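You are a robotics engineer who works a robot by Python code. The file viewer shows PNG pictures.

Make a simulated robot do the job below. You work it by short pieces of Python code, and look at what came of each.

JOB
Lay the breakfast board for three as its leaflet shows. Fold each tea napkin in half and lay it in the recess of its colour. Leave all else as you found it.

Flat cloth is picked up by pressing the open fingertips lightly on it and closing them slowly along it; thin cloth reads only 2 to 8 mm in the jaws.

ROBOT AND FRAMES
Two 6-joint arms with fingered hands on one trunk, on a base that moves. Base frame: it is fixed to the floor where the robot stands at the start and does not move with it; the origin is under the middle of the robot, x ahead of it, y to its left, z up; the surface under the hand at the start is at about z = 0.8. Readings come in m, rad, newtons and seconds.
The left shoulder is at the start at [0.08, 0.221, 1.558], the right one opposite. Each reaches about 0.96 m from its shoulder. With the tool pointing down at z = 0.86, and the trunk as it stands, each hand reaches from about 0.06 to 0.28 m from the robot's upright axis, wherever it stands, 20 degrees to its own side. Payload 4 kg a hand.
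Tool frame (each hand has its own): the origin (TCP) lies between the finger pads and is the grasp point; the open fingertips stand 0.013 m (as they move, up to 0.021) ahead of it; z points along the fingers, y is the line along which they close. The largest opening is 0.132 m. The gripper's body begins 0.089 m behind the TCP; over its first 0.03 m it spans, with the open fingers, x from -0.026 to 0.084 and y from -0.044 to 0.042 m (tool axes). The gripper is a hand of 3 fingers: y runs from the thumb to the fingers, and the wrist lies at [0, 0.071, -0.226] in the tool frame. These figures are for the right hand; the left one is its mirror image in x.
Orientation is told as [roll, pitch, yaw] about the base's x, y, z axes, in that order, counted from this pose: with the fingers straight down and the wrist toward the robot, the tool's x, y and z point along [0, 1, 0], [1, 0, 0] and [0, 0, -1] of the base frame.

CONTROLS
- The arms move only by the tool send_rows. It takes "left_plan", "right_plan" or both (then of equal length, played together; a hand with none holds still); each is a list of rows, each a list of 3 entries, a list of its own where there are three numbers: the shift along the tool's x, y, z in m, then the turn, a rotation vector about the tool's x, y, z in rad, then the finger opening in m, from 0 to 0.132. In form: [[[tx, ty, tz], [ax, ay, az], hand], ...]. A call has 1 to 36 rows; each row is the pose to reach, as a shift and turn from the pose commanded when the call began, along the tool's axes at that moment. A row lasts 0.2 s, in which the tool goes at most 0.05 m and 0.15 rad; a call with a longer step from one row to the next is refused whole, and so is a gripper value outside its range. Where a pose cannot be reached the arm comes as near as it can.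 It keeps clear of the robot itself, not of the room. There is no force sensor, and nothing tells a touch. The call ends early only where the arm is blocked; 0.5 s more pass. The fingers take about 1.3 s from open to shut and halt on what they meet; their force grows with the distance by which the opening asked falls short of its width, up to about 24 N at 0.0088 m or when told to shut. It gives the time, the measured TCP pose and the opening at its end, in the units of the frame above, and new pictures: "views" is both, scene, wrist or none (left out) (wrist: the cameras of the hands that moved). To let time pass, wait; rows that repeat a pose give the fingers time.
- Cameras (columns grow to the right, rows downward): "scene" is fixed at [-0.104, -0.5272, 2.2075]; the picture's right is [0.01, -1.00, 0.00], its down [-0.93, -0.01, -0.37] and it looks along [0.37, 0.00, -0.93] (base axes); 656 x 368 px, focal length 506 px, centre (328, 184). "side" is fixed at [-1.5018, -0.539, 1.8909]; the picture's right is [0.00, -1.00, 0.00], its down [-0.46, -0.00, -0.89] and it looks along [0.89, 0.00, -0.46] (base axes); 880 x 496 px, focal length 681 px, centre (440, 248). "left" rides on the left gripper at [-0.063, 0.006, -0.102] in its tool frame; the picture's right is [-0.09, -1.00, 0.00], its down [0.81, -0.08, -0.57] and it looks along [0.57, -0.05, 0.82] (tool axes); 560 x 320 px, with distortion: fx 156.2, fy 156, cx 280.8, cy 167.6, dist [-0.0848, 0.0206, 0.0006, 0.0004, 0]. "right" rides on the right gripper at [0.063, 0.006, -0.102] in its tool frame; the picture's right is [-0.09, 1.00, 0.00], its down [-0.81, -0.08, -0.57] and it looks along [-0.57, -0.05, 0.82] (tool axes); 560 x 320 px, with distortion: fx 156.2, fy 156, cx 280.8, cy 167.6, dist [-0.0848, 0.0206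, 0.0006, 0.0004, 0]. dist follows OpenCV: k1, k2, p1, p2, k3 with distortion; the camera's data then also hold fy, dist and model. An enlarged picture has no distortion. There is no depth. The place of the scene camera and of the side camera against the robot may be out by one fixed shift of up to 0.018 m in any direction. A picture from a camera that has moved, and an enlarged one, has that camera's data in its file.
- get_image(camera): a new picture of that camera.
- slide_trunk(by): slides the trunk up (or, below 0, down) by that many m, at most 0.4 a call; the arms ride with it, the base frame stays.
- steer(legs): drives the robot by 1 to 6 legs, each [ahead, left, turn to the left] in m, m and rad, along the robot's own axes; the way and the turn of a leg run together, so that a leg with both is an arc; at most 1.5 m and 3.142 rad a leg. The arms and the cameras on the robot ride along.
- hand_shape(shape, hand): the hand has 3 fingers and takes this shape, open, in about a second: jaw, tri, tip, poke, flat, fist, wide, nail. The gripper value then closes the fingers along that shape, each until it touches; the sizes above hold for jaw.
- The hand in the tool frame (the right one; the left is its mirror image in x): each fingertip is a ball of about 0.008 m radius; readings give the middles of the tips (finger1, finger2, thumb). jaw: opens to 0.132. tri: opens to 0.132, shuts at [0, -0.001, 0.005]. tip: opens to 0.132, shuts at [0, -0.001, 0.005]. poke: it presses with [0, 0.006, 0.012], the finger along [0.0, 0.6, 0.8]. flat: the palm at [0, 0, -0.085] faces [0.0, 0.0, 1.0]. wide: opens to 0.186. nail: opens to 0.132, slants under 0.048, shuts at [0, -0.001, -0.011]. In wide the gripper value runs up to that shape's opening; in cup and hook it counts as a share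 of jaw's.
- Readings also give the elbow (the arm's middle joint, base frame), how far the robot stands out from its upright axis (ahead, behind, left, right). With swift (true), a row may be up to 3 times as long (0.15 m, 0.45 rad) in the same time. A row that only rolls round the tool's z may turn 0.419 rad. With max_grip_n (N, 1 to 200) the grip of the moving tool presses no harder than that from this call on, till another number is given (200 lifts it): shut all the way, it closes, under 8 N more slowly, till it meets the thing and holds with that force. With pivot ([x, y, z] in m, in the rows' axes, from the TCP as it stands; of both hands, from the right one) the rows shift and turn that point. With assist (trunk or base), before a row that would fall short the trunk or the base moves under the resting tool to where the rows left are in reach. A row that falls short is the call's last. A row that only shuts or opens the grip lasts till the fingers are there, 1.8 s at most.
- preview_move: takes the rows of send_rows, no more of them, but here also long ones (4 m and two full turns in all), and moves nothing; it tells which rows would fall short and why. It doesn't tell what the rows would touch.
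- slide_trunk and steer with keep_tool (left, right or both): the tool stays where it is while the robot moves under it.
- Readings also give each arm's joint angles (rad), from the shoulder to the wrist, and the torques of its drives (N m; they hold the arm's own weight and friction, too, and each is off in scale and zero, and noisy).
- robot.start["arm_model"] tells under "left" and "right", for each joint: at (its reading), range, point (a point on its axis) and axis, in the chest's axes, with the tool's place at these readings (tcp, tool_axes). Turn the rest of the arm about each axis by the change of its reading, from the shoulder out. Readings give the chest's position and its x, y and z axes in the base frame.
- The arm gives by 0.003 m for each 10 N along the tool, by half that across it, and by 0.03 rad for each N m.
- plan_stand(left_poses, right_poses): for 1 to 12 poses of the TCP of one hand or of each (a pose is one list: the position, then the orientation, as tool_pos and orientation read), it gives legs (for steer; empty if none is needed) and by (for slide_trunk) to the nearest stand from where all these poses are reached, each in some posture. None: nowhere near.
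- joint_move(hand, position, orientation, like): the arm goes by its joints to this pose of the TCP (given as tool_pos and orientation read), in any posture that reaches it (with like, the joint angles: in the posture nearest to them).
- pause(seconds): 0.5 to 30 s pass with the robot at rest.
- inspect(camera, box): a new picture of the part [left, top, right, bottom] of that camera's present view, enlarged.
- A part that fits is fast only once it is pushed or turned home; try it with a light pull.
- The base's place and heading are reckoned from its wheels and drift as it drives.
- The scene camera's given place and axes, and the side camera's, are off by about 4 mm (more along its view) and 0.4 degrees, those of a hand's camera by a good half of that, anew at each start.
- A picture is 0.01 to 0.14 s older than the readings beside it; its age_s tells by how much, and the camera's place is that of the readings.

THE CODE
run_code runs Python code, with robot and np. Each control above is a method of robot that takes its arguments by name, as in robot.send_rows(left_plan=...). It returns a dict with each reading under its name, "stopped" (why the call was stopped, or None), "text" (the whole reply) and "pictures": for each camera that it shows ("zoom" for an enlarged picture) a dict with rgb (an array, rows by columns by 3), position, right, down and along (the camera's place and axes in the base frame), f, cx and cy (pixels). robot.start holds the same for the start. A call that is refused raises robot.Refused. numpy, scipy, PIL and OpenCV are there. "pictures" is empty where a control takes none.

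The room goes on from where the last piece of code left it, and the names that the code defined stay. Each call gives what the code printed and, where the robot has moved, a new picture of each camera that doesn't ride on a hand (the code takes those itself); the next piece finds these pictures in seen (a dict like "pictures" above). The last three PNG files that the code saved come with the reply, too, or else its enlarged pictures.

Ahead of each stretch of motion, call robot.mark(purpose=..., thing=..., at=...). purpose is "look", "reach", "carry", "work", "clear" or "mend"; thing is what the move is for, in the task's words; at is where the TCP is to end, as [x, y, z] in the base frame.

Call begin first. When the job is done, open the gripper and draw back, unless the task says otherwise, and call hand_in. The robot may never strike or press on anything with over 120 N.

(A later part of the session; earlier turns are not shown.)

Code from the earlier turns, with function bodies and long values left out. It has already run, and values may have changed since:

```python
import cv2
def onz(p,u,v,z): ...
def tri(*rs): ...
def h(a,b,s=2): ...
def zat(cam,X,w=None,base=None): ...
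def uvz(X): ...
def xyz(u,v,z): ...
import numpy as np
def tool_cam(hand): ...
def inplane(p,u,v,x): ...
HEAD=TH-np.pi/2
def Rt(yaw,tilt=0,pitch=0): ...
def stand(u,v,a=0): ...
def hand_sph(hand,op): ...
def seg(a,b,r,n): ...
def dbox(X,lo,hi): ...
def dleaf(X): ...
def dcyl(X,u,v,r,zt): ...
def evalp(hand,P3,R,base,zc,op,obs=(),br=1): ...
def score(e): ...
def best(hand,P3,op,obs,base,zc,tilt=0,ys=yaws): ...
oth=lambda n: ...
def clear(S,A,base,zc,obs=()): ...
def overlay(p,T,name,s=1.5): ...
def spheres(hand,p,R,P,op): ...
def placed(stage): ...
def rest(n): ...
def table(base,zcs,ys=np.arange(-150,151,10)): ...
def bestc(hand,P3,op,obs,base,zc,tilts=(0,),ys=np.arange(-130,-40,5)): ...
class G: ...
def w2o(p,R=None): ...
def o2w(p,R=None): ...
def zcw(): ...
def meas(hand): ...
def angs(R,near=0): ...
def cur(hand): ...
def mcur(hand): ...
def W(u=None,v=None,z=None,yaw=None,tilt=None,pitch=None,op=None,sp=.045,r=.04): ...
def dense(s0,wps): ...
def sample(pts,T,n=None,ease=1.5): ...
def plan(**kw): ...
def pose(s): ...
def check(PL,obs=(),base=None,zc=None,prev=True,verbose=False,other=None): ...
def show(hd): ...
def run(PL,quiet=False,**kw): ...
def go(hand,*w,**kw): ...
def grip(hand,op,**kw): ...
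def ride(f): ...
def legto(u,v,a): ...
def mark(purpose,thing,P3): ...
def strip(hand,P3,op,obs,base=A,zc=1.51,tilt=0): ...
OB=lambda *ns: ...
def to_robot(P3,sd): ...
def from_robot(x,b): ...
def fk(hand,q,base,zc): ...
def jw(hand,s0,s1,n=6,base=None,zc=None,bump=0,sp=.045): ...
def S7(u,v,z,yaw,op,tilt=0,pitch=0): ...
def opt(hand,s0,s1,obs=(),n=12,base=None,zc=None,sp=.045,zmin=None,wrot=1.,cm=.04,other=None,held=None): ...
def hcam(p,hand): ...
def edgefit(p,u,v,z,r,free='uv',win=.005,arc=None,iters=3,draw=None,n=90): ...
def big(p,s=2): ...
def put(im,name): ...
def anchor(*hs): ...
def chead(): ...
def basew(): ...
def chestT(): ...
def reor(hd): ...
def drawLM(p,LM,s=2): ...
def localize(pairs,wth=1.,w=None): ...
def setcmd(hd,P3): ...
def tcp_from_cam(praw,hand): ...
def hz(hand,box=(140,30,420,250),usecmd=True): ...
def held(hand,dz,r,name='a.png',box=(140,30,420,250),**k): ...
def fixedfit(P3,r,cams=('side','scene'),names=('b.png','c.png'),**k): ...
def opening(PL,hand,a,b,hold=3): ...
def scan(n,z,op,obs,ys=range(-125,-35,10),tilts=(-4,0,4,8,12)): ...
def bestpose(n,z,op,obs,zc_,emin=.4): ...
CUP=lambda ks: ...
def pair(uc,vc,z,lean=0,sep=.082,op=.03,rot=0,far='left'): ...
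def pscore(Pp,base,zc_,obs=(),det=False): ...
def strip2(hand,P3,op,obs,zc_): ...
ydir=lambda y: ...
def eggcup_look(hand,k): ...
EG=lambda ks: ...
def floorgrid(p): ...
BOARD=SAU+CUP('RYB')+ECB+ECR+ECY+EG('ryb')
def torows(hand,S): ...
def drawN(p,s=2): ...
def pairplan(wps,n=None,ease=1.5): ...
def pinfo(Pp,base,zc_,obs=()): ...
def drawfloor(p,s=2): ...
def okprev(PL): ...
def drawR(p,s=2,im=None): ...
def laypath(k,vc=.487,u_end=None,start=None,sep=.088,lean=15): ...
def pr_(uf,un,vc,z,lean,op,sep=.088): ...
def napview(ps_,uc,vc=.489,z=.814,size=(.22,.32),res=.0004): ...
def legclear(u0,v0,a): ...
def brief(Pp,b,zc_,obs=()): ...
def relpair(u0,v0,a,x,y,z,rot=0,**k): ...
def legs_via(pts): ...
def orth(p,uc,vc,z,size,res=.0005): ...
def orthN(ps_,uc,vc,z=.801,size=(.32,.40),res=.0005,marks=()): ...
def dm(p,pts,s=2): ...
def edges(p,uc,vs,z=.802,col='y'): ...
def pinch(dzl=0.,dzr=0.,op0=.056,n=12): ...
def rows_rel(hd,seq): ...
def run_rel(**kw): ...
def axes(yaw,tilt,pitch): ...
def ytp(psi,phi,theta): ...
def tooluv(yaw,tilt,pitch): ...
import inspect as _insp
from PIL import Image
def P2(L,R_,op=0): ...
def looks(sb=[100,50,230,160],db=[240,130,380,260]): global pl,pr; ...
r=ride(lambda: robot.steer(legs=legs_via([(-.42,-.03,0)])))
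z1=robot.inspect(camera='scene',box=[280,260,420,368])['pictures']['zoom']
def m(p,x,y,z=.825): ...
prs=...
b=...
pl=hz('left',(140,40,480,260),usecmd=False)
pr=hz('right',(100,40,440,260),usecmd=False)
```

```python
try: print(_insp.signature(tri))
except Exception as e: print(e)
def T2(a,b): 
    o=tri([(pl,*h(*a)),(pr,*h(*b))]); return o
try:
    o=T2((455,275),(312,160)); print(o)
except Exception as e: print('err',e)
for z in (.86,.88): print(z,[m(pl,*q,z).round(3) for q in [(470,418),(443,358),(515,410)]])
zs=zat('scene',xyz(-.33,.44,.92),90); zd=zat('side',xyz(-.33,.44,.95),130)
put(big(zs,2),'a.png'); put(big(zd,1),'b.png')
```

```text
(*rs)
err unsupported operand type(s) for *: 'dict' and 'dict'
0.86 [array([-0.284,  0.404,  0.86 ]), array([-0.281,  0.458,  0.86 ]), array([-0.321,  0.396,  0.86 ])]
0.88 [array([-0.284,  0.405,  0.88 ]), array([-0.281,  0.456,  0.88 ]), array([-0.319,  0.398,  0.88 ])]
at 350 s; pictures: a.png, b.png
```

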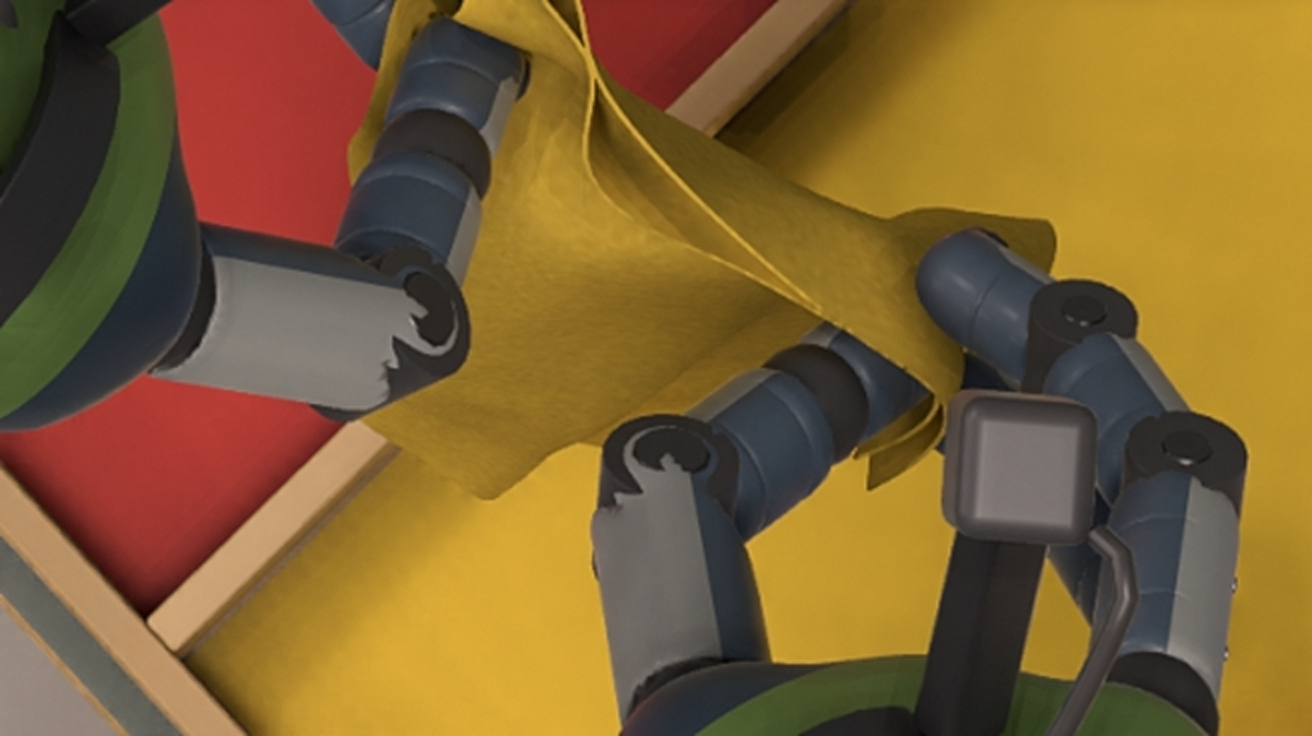

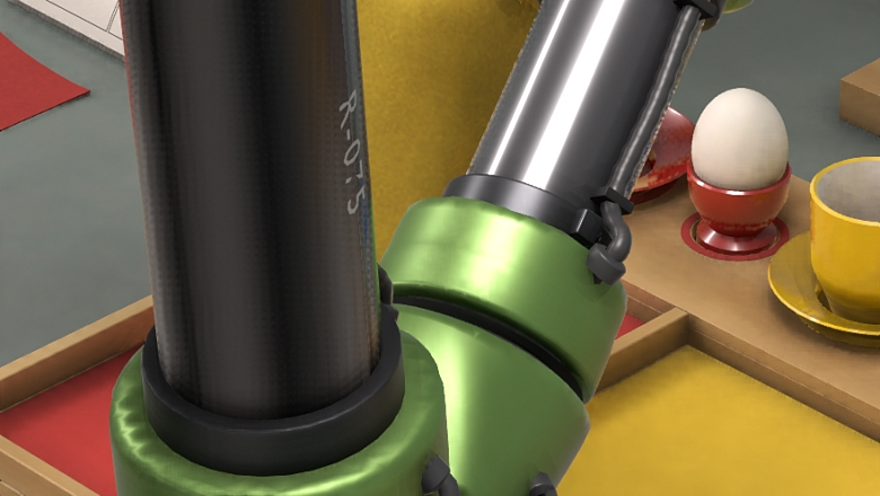

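```python
for z in (.86,.88): print(z,[uvz(onz(zs,x/2,y/2,z)).round(3) for x,y in [(1052,222),(487,497),(365,420),(350,160)]])
b=basew()
for v in [.29,.305,.32]:
  for z in [1.05,1.005]:
    print(v,z,[brief(P2((-.328,v,z,ly,lt,0),(-.416,v+.01,z+.025,ry,rt,0)),b,zcw(),BOARD) for ly,lt,ry,rt in [(65,-40,-50,45),(65,-30,-50,35),(72,-30,-55,35)]])
```

```text
0.86 [array([-0.354,  0.516,  0.86 ]), array([-0.318,  0.408,  0.86 ]), array([-0.293,  0.402,  0.86 ]), array([-0.258,  0.432,  0.86 ])]
0.88 [array([-0.356,  0.513,  0.88 ]), array([-0.32 ,  0.407,  0.88 ]), array([-0.295,  0.401,  0.88 ]), array([-0.26,  0.43,  0.88])]
0.29 1.05 ['s2 aa55 el2.56/2.51', 's0 aa50 el2.56/2.50', 's-5 aa44 el2.58/2.52']
0.29 1.005 ['s31 aa55 el2.44/2.40', 's34 aa50 el2.45/2.40', 's28 aa44 el2.47/2.42']
0.305 1.05 ['s9 aa55 el2.53/2.48', 's9 aa50 el2.53/2.47', 's2 aa44 el2.56/2.49']
0.305 1.005 ['s30 aa55 el2.42/2.37', 's39 aa50 el2.43/2.38', 's35 aa44 el2.45/2.39']
0.32 1.05 ['s16 aa55 el2.51/2.45', 's18 aa50 el2.50/2.44', 's10 aa44 el2.53/2.46']
0.32 1.005 ['s29 aa55 el2.39/2.34', 's37 aa50 el2.40/2.34', 's43 aa44 el2.42/2.36']
at 350 s; pictures: none, as the robot has not moved
```

```python
anchor()
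PL=plan(left=[W(-.326,.335,1.065,65,-40,0,0,sp=.022,r=.03),W(-.33,.302,1.04,63,-40,0,0,sp=.012,r=.03)],
        right=[W(-.413,.335,1.083,-50,45,0,0,sp=.022,r=.03),W(-.418,.292,1.06,-52,45,0,0,sp=.012,r=.03)])
ok=okprev(PL)
```

```text
left 11 rows {'wall': (517, 1), 'leaf': (357, 1), 'table': (261, 1), 'col': (20, 3), 'obj': (279, 1)} jm [1.75 0.55 0.05 1.87 0.16 1.79] |q6|min 1.62 dq 0.06
right 11 rows {'wall': (498, 1), 'leaf': (419, 1), 'table': (233, 1), 'col': (38, 3), 'obj': (270, 1)} jm [1.47 0.62 0.07 1.94 0.36 1.77] |q6|min 1.45 dq 0.06
arm-arm 27 mm row 1
preview: every row is in reach
at 350 s; pictures: scene, side
```

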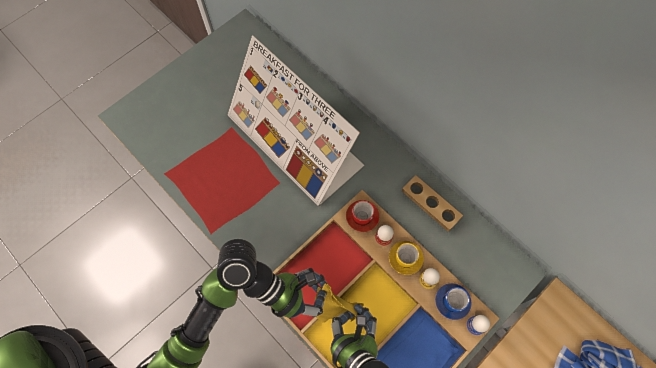

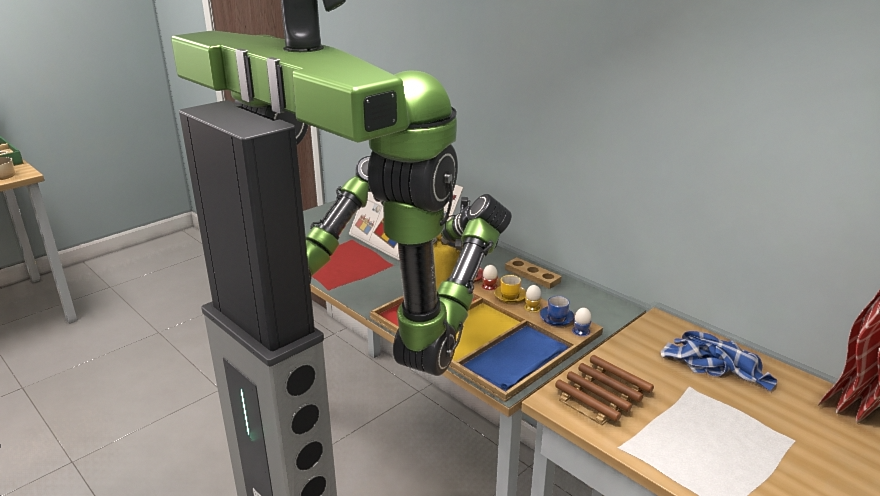

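```python
mark('carry','yellow tea napkin',(-.33,.302,1.04))
r=run(PL)
pl=hz('left',(140,60,480,280),usecmd=False); pr=hz('right',(100,60,440,280),usecmd=False)
put(drawR(pl),'a.png'); put(drawR(pr),'b.png')
zd=zat('side',xyz(-.37,.32,.92),130); put(big(zd,1),'c.png')
```

```text
left meas [ -0.3315   0.2992   1.0407  62.5693 -40.0497  -0.1497   0.0076] err [-0.0015 -0.0028  0.0007 -0.4307 -0.0497 -0.1497] 
   tips [[-0.0114, 0.0065, 0.0024], [0.0117, 0.0086, 0.0034], [-0.0003, -0.0037, -0.0007]] q [-0.023, -0.602, 0.0, 2.508, 0.918, -1.614, 1.037] zc 1.4686
right meas [ -0.4178   0.2914   1.0593 -51.5274  44.5759  -0.2413   0.    ] err [ 0.0002 -0.0006 -0.0007  0.4726 -0.4241 -0.2413] 
   tips [[0.0114, 0.0029, 0.0054], [-0.0123, 0.0052, 0.0073], [-0.0007, -0.0071, 0.0044]] q [-0.4, -0.527, 0.0, 2.487, 0.874, -1.456, 1.136] zc 1.4686
at 354 s; pictures: scene, side, a.png, b.png, c.png
```

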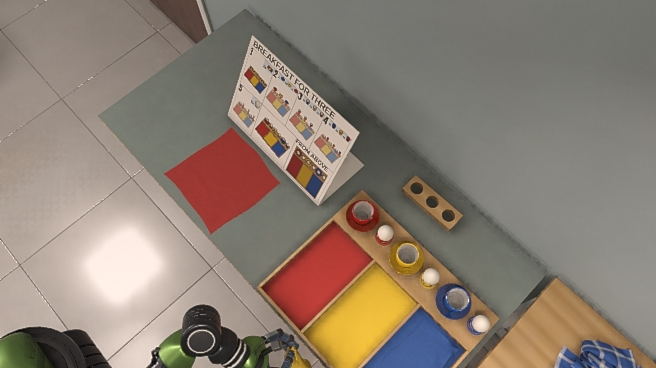

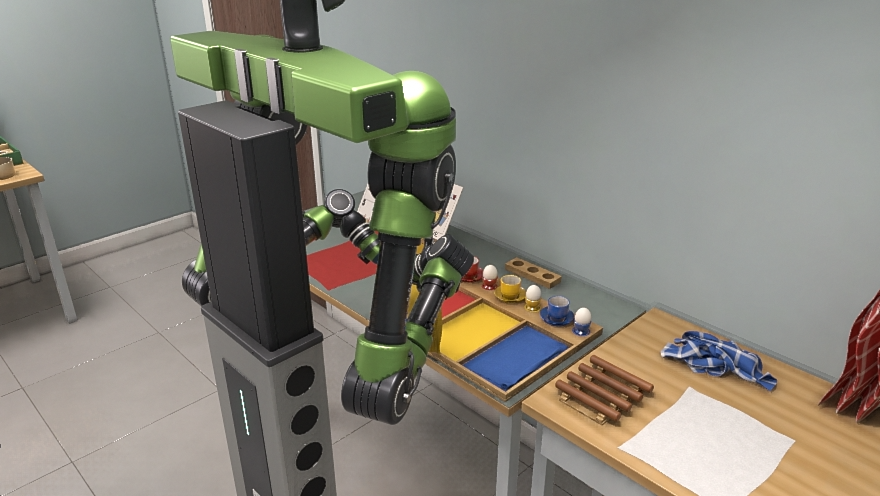

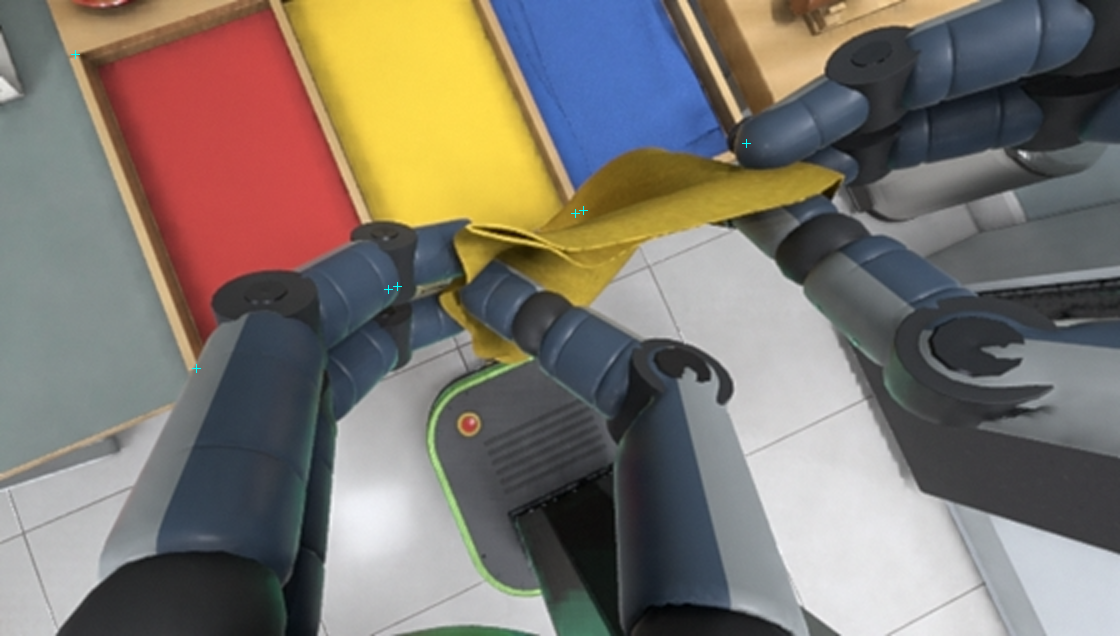

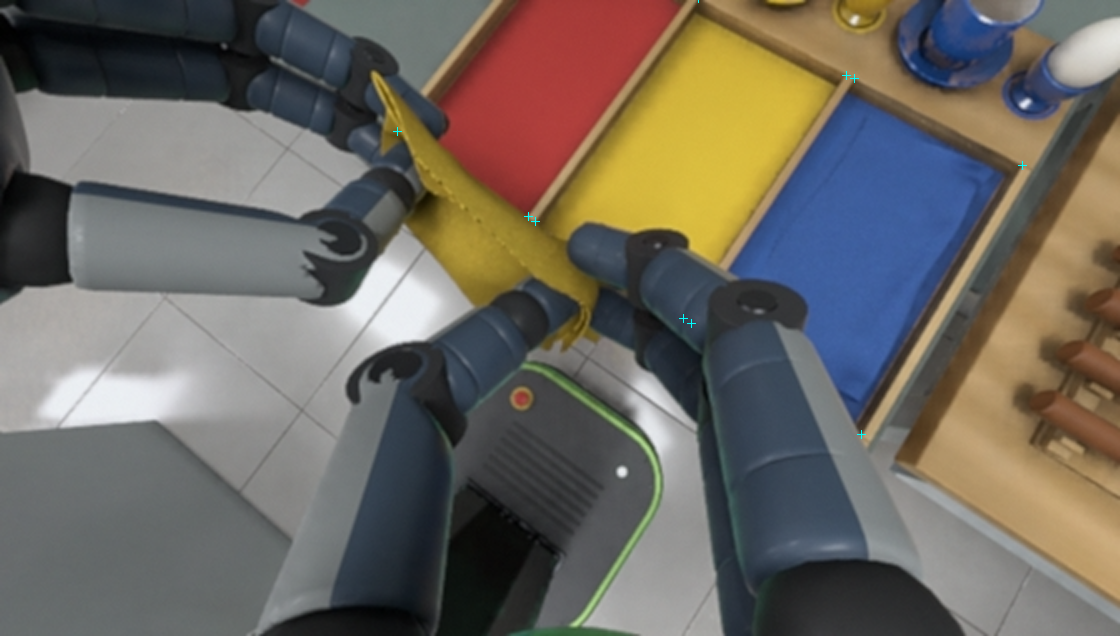

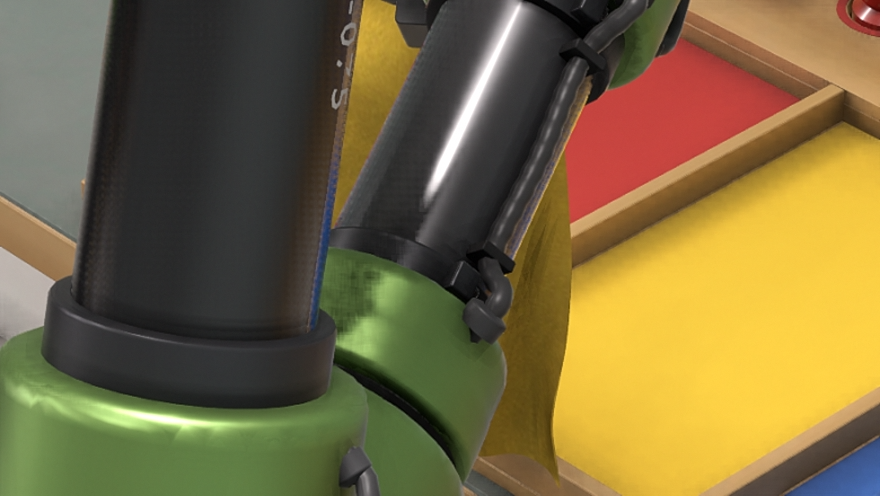

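```python
for z in (.82,.83,.84): print(z,uvz(onz(zd,558,485,z)).round(3))
sweepL=[W(-.33,.292,1.005,63,-40,0,0,sp=.012,r=.015),W(-.33,.345,.975,66,-38,0,0,sp=.016,r=.03),W(-.329,.43,.922,72,-30,3,0,sp=.02,r=.04),W(-.328,.495,.873,80,-20,7,0,sp=.018,r=.03),W(-.327,.538,.848,84,-13,10,0,sp=.012)]
sweepR=[W(-.417,.282,1.024,-52,45,0,0,sp=.012,r=.015),W(-.417,.35,.994,-52,43,0,0,sp=.016,r=.03),W(-.416,.445,.936,-52,37,-2,0,sp=.02,r=.04),W(-.414,.517,.881,-53,30,-4,0,sp=.018,r=.03),W(-.413,.562,.850,-54,26,-5,0,sp=.012)]
PL=plan(left=sweepL,right=sweepR)
ok=okprev(PL)
print(type(PL['left']), np.shape(PL['left']))
A=np.array(PL['left']);B=np.array(PL['right'])
print(A[0],B[0])
```

```text
0.82 [-0.409  0.343  0.82 ]
0.83 [-0.418  0.333  0.83 ]
0.84 [-0.428  0.324  0.84 ]
left 24 rows {'wall': (370, 24), 'leaf': (225, 24), 'table': (82, 24), 'col': (29, 13), 'obj': (89, 24)} jm [1.81 0.52 0.07 1.94 0.4  1.69] |q6|min 1.45 dq 0.07
right 24 rows {'wall': (380, 24), 'leaf': (332, 24), 'table': (86, 24), 'col': (37, 12), 'obj': (75, 24)} jm [1.46 0.58 0.08 1.96 0.51 1.88] |q6|min 1.38 dq 0.07
arm-arm 20 mm row 24
preview: every row is in reach
<class 'numpy.ndarray'> (24, 7)
[ -0.33     0.301    1.0366  63.     -40.      -0.       0.    ] [ -0.4179   0.2909   1.0562 -52.      45.       0.       0.    ]
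at 354 s; pictures: scene, side
```

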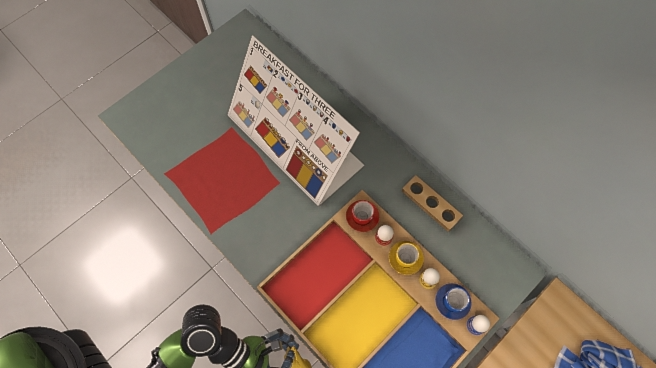

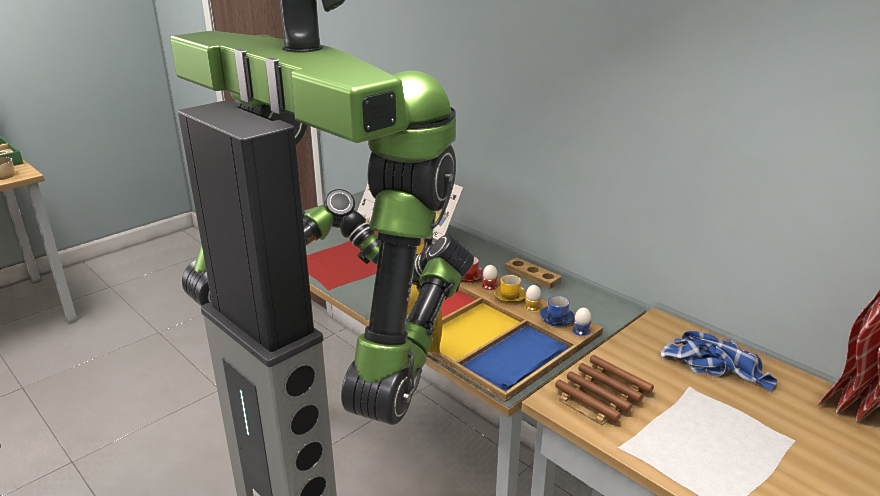

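```python
d=np.linalg.norm(A[:,:3]-B[:,:3],axis=1); print(d.round(3))
assert d.max()<.094
mark('carry','yellow tea napkin: lay it in the yellow recess',(-.327,.538,.848))
r=run(PL)
pl=hz('left',(100,60,480,320),usecmd=False); pr=hz('right',(80,60,460,320),usecmd=False)
put(np.vstack([drawR(pl),drawR(pr)]),'a.png')
zs=zat('scene',xyz(-.376,.47,.82),150); put(drawR(zs),'b.png')
zd=zat('side',xyz(-.376,.47,.82),150); put(drawR(zd,1),'c.png')
```

```text
[0.091 0.09  0.09  0.089 0.089 0.089 0.089 0.089 0.089 0.089 0.089 0.089
 0.089 0.089 0.089 0.089 0.089 0.089 0.089 0.089 0.089 0.089 0.089 0.089]
left meas [ -0.329    0.5365   0.8471  83.5901 -12.7656   9.8133   0.0073] err [-0.002  -0.0015 -0.0009 -0.4099  0.2344 -0.1867] 
   tips [[-0.0124, 0.0056, 0.0022], [0.0123, 0.0074, 0.0031], [-0.0003, -0.0037, -0.0007]] q [-0.042, 0.199, 0.0, 1.323, 0.892, -1.45, 1.311] zc 1.4674
right meas [ -0.4113   0.5595   0.8485 -53.4799  25.8658  -5.0953   0.    ] err [ 0.0017 -0.0025 -0.0015  0.5201 -0.1342 -0.0953] 
   tips [[0.0114, 0.0029, 0.0054], [-0.0123, 0.0052, 0.0073], [-0.0007, -0.0071, 0.0044]] q [-0.269, 0.264, 0.0, 1.244, 0.738, -1.393, 0.967] zc 1.4674
at 363 s; pictures: scene, side, a.png, b.png, c.png
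```

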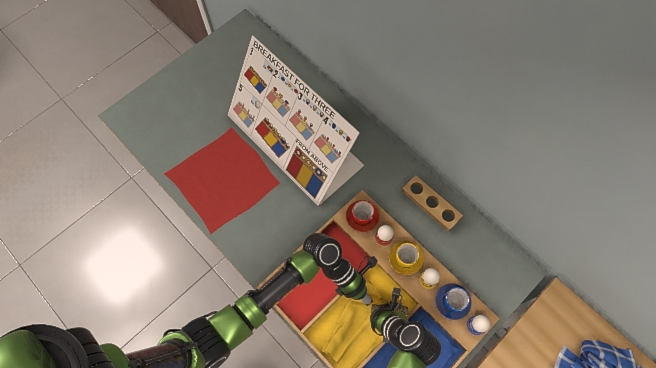

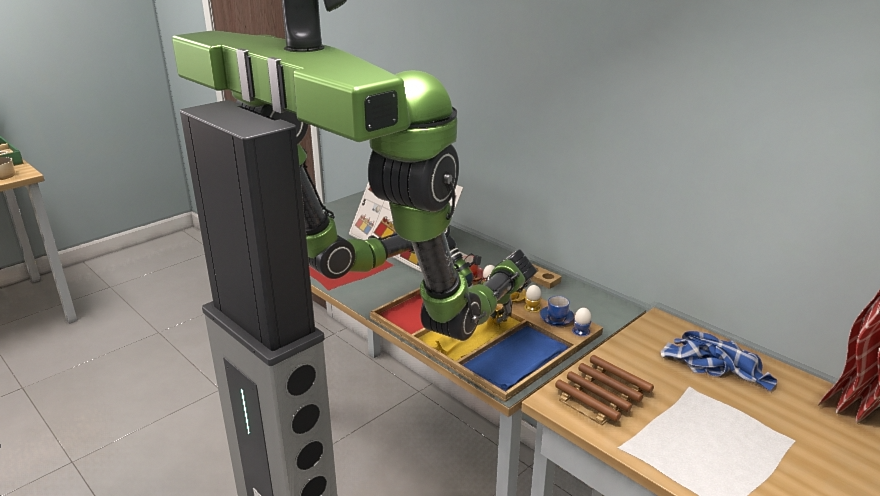

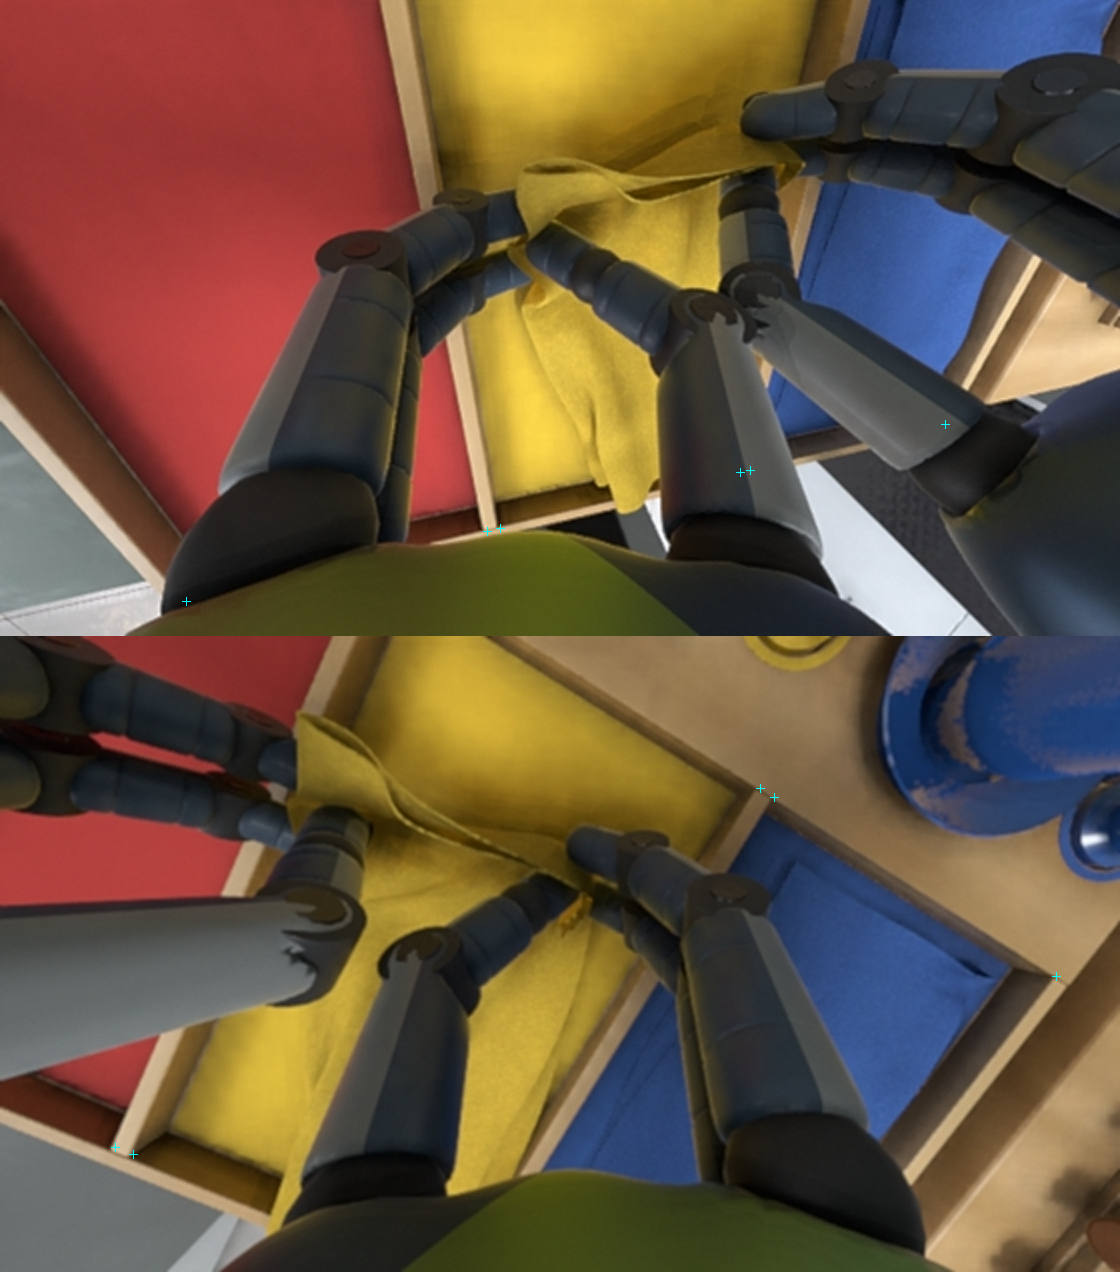

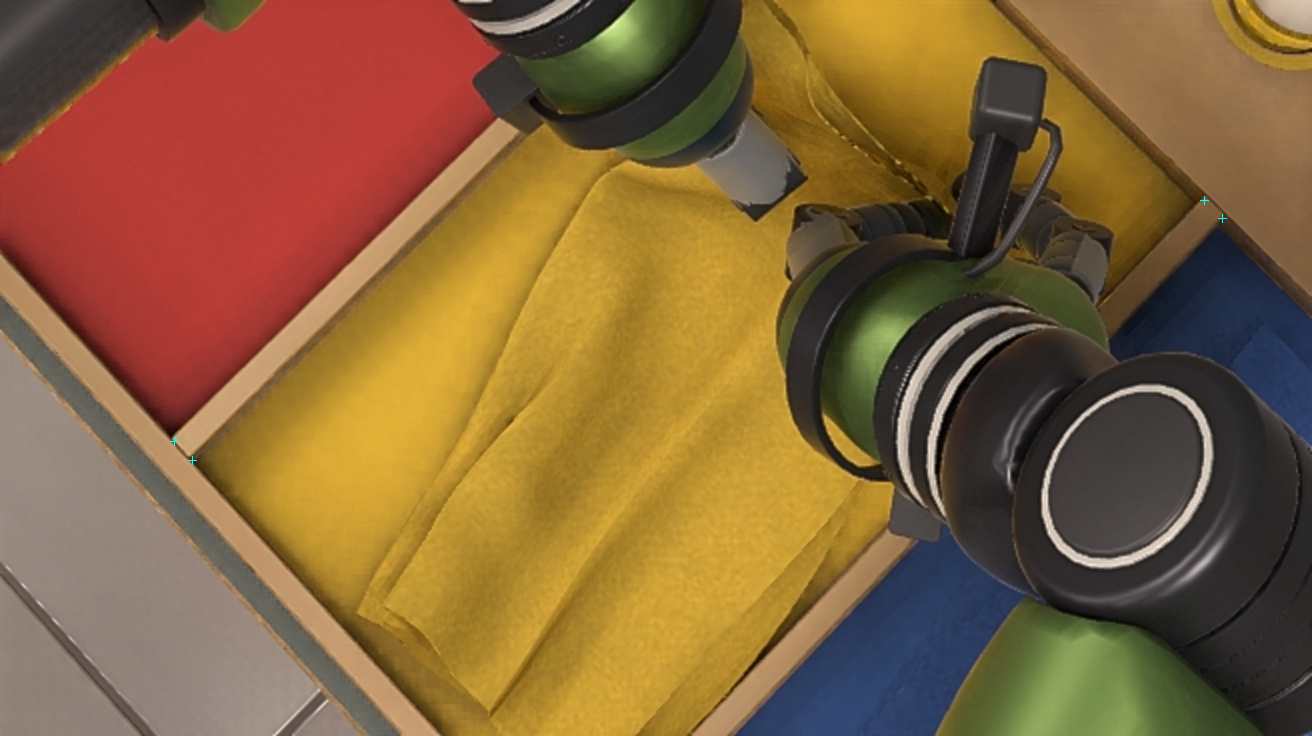

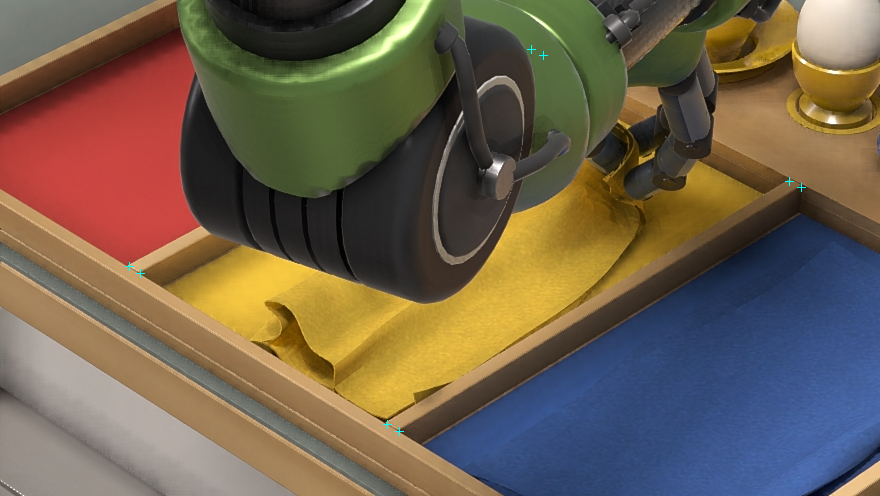

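```python
zs=zat('scene',xyz(-.39,.41,.82),100); put(drawR(zs),'a.png')
zd=zat('side',xyz(-.40,.38,.82),70); put(drawR(zd,1),'b.png')
zs2=zat('scene',xyz(-.376,.47,.82),190)
def gridview(ps_,uc,vc=.489,z=.813,size=(.22,.32),res=.0004):
    ims=[]
    for p in ps_:
        o=napview([p],uc,vc,z,size,res).copy(); H,Wd=o.shape[:2]
        for u in np.arange(np.ceil((uc-size[0]/2)/.02)*.02,uc+size[0]/2,.02):
            x=int(round(Wd/2-(u-uc)/res)); cv2.line(o,(x,0),(x,8),(0,0,0),1); cv2.line(o,(x,H-8),(x,H),(0,0,0),1); cv2.putText(o,'%d'%round(u*100),(x-14,20),0,.4,(0,0,0),1)
        for v in np.arange(np.ceil((vc-size[1]/2)/.02)*.02,vc+size[1]/2,.02):
            y=int(round(H/2-(v-vc)/res)); cv2.line(o,(0,y),(8,y),(0,0,0),1); cv2.putText(o,'%d'%round(v*100),(10,y+4),0,.4,(0,0,0),1)
        ims.append(o)
    return np.hstack(ims)
put(gridview([zs2,pl,pr],-.376),'c.png')
```

```text
at 370 s; pictures: a.png, b.png, c.png
```

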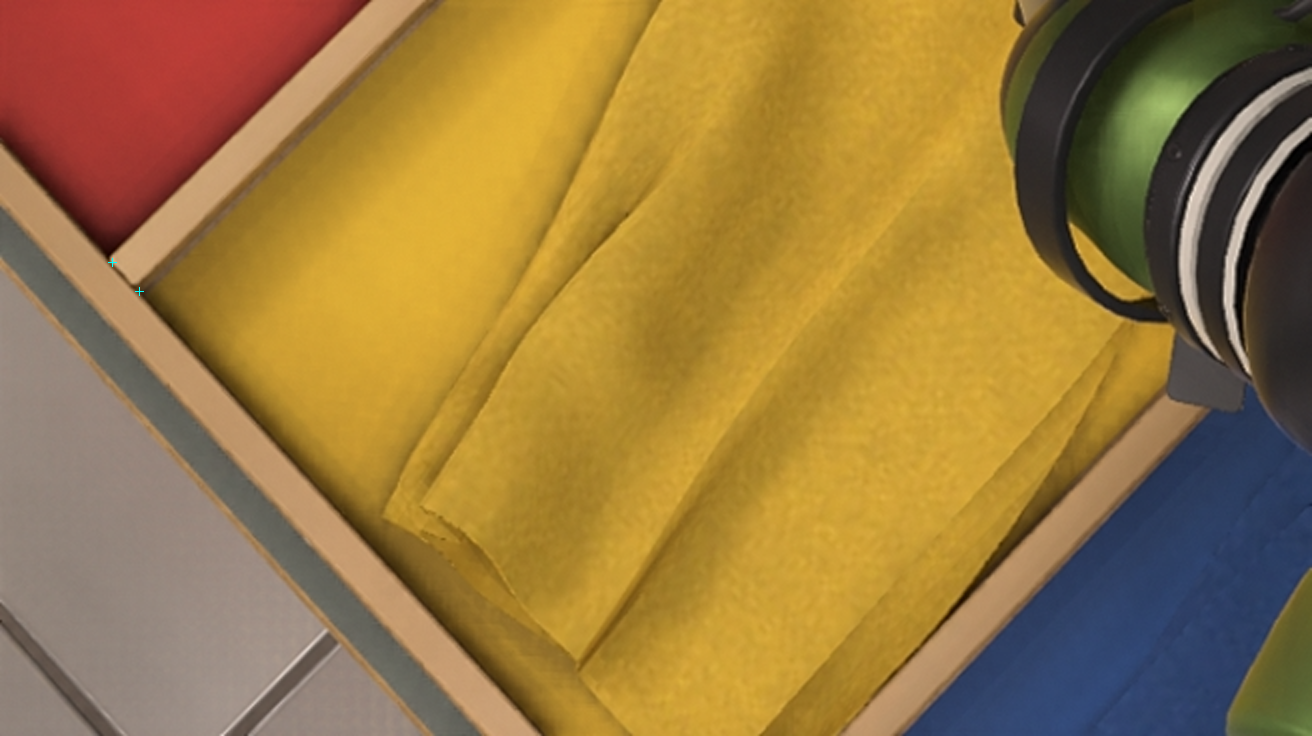

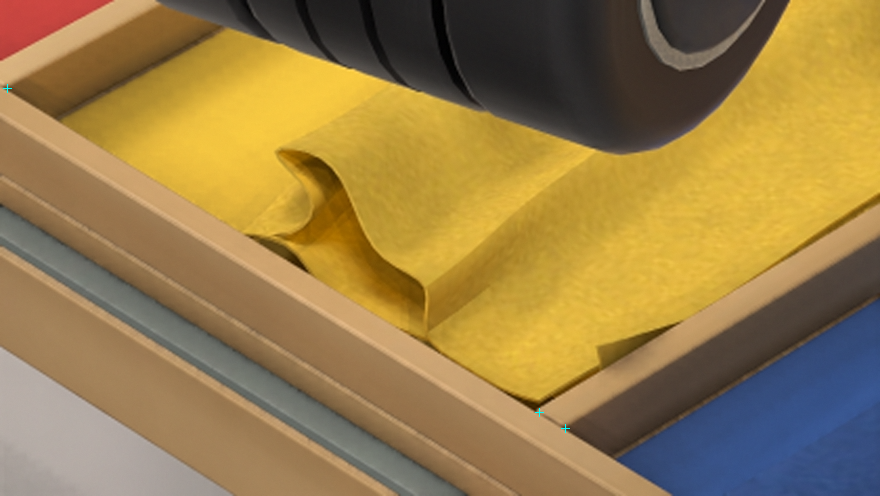

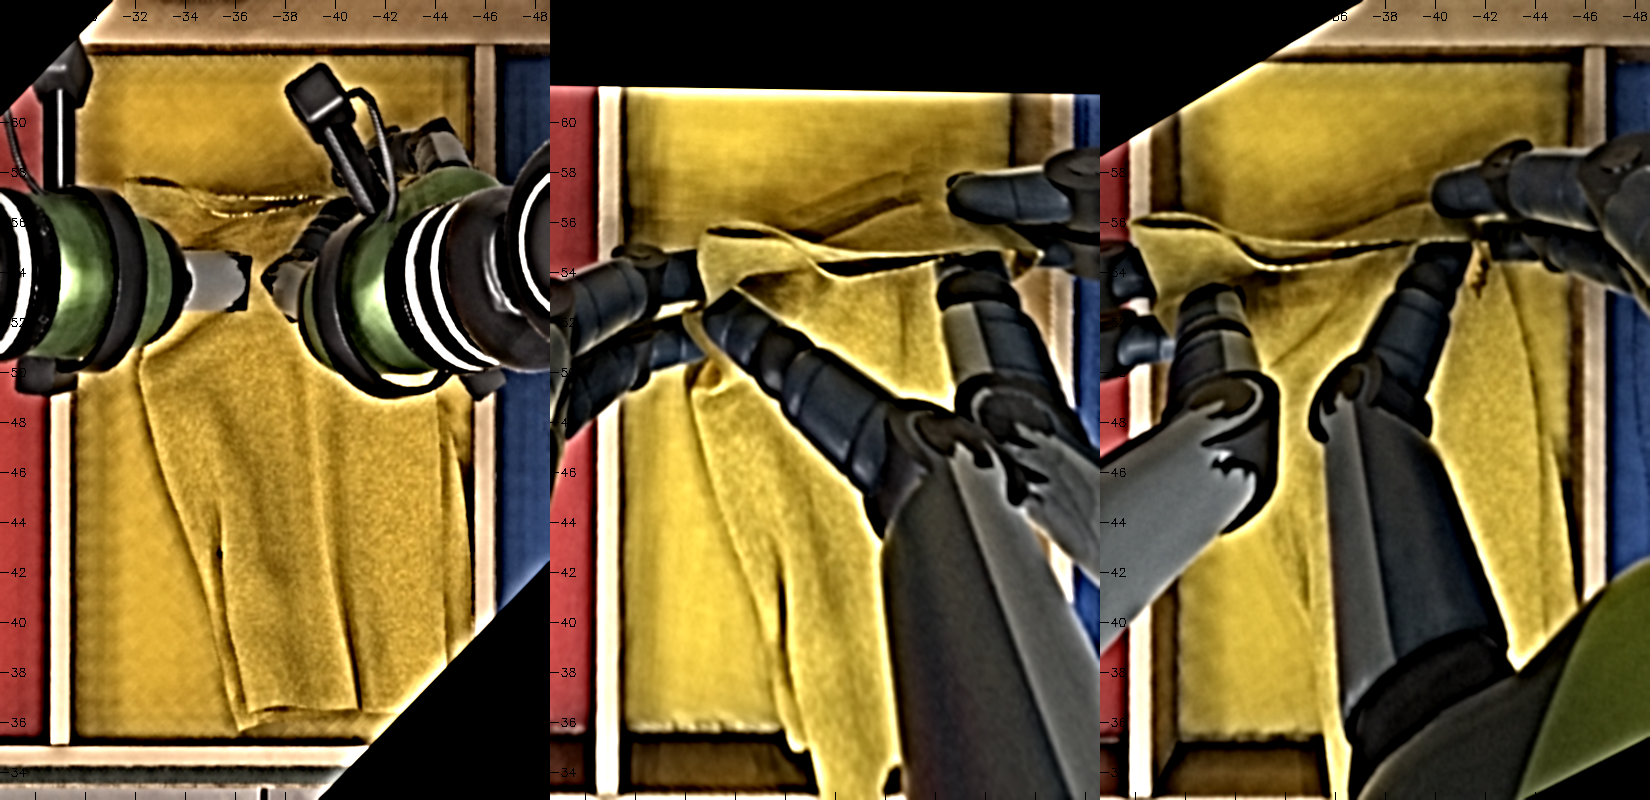

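```python
anchor()
PL=plan(left=[W(-.324,.558,.832,87,-8,12,0,sp=.008)],right=[W(-.409,.586,.834,-54,22,-3,0,sp=.008)])
ok=okprev(PL)
```

```text
left 6 rows {'wall': (340, 6), 'leaf': (191, 6), 'table': (66, 6), 'col': (111, 1), 'obj': (56, 6)} jm [1.83 1.36 1.08 1.94 0.56 1.67] |q6|min 1.43 dq 0.05
right 6 rows {'wall': (348, 6), 'leaf': (323, 6), 'table': (75, 6), 'col': (110, 1), 'obj': (52, 6)} jm [1.6  1.43 0.97 2.12 0.6  2.03] |q6|min 1.40 dq 0.06
arm-arm 17 mm row 1
preview: every row is in reach
at 373 s; pictures: scene, side
```

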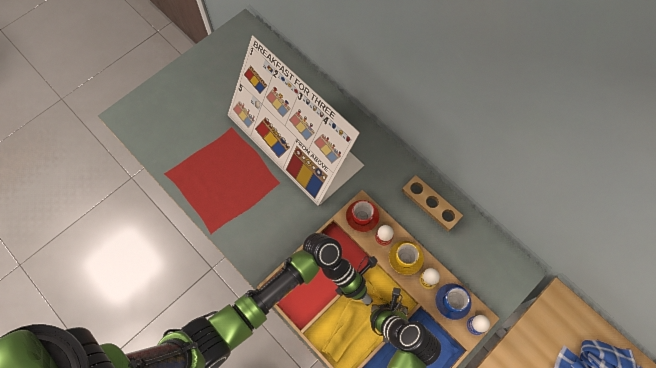

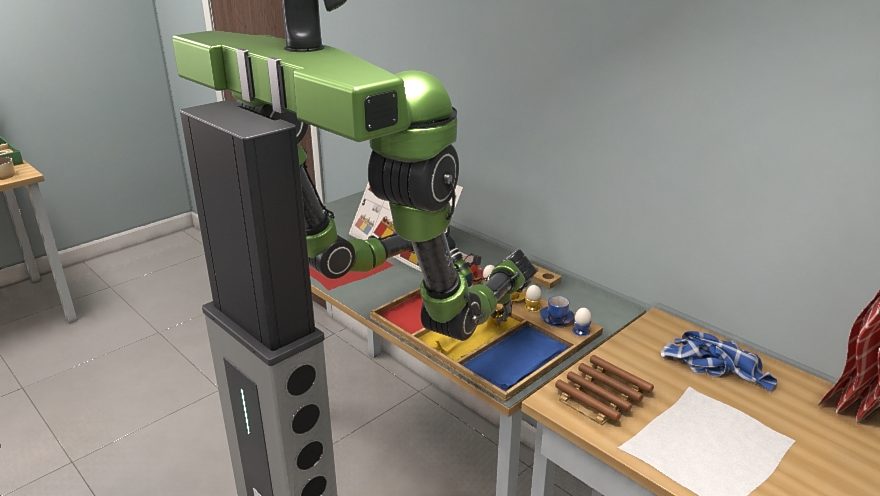

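```python
mark('carry','yellow tea napkin: set its far end down',(-.324,.558,.832))
r=run(PL)
pl=hz('left',(100,60,480,320),usecmd=False); pr=hz('right',(80,60,460,320),usecmd=False)
put(np.vstack([drawR(pl),drawR(pr)]),'a.png')
zs2=zat('scene',xyz(-.376,.47,.82),190)
put(gridview([zs2,pl,pr],-.376),'b.png')
zd=zat('side',xyz(-.376,.47,.82),130); put(drawR(zd,1),'c.png')
```

```text
left meas [-0.3237  0.5595  0.8312 86.7099 -7.9578 12.093   0.0065] err [ 0.0003  0.0015 -0.0008 -0.2901  0.0422  0.093 ] 
   tips [[-0.0124, 0.0056, 0.0022], [0.0124, 0.0073, 0.0041], [-0.0003, -0.0037, -0.0007]] q [-0.019, 0.316, 0.0, 1.114, 0.925, -1.431, 1.321] zc 1.4674
right meas [ -0.408    0.5857   0.8333 -53.8409  21.9771  -2.8423   0.    ] err [ 0.001  -0.0003 -0.0007  0.1591 -0.0229  0.1577] 
   tips [[0.0114, 0.0029, 0.0054], [-0.0123, 0.0052, 0.0073], [-0.0007, -0.0071, 0.0044]] q [-0.257, 0.412, 0.0, 0.997, 0.75, -1.393, 0.932] zc 1.4674
at 375 s; pictures: scene, side, a.png, b.png, c.png
```

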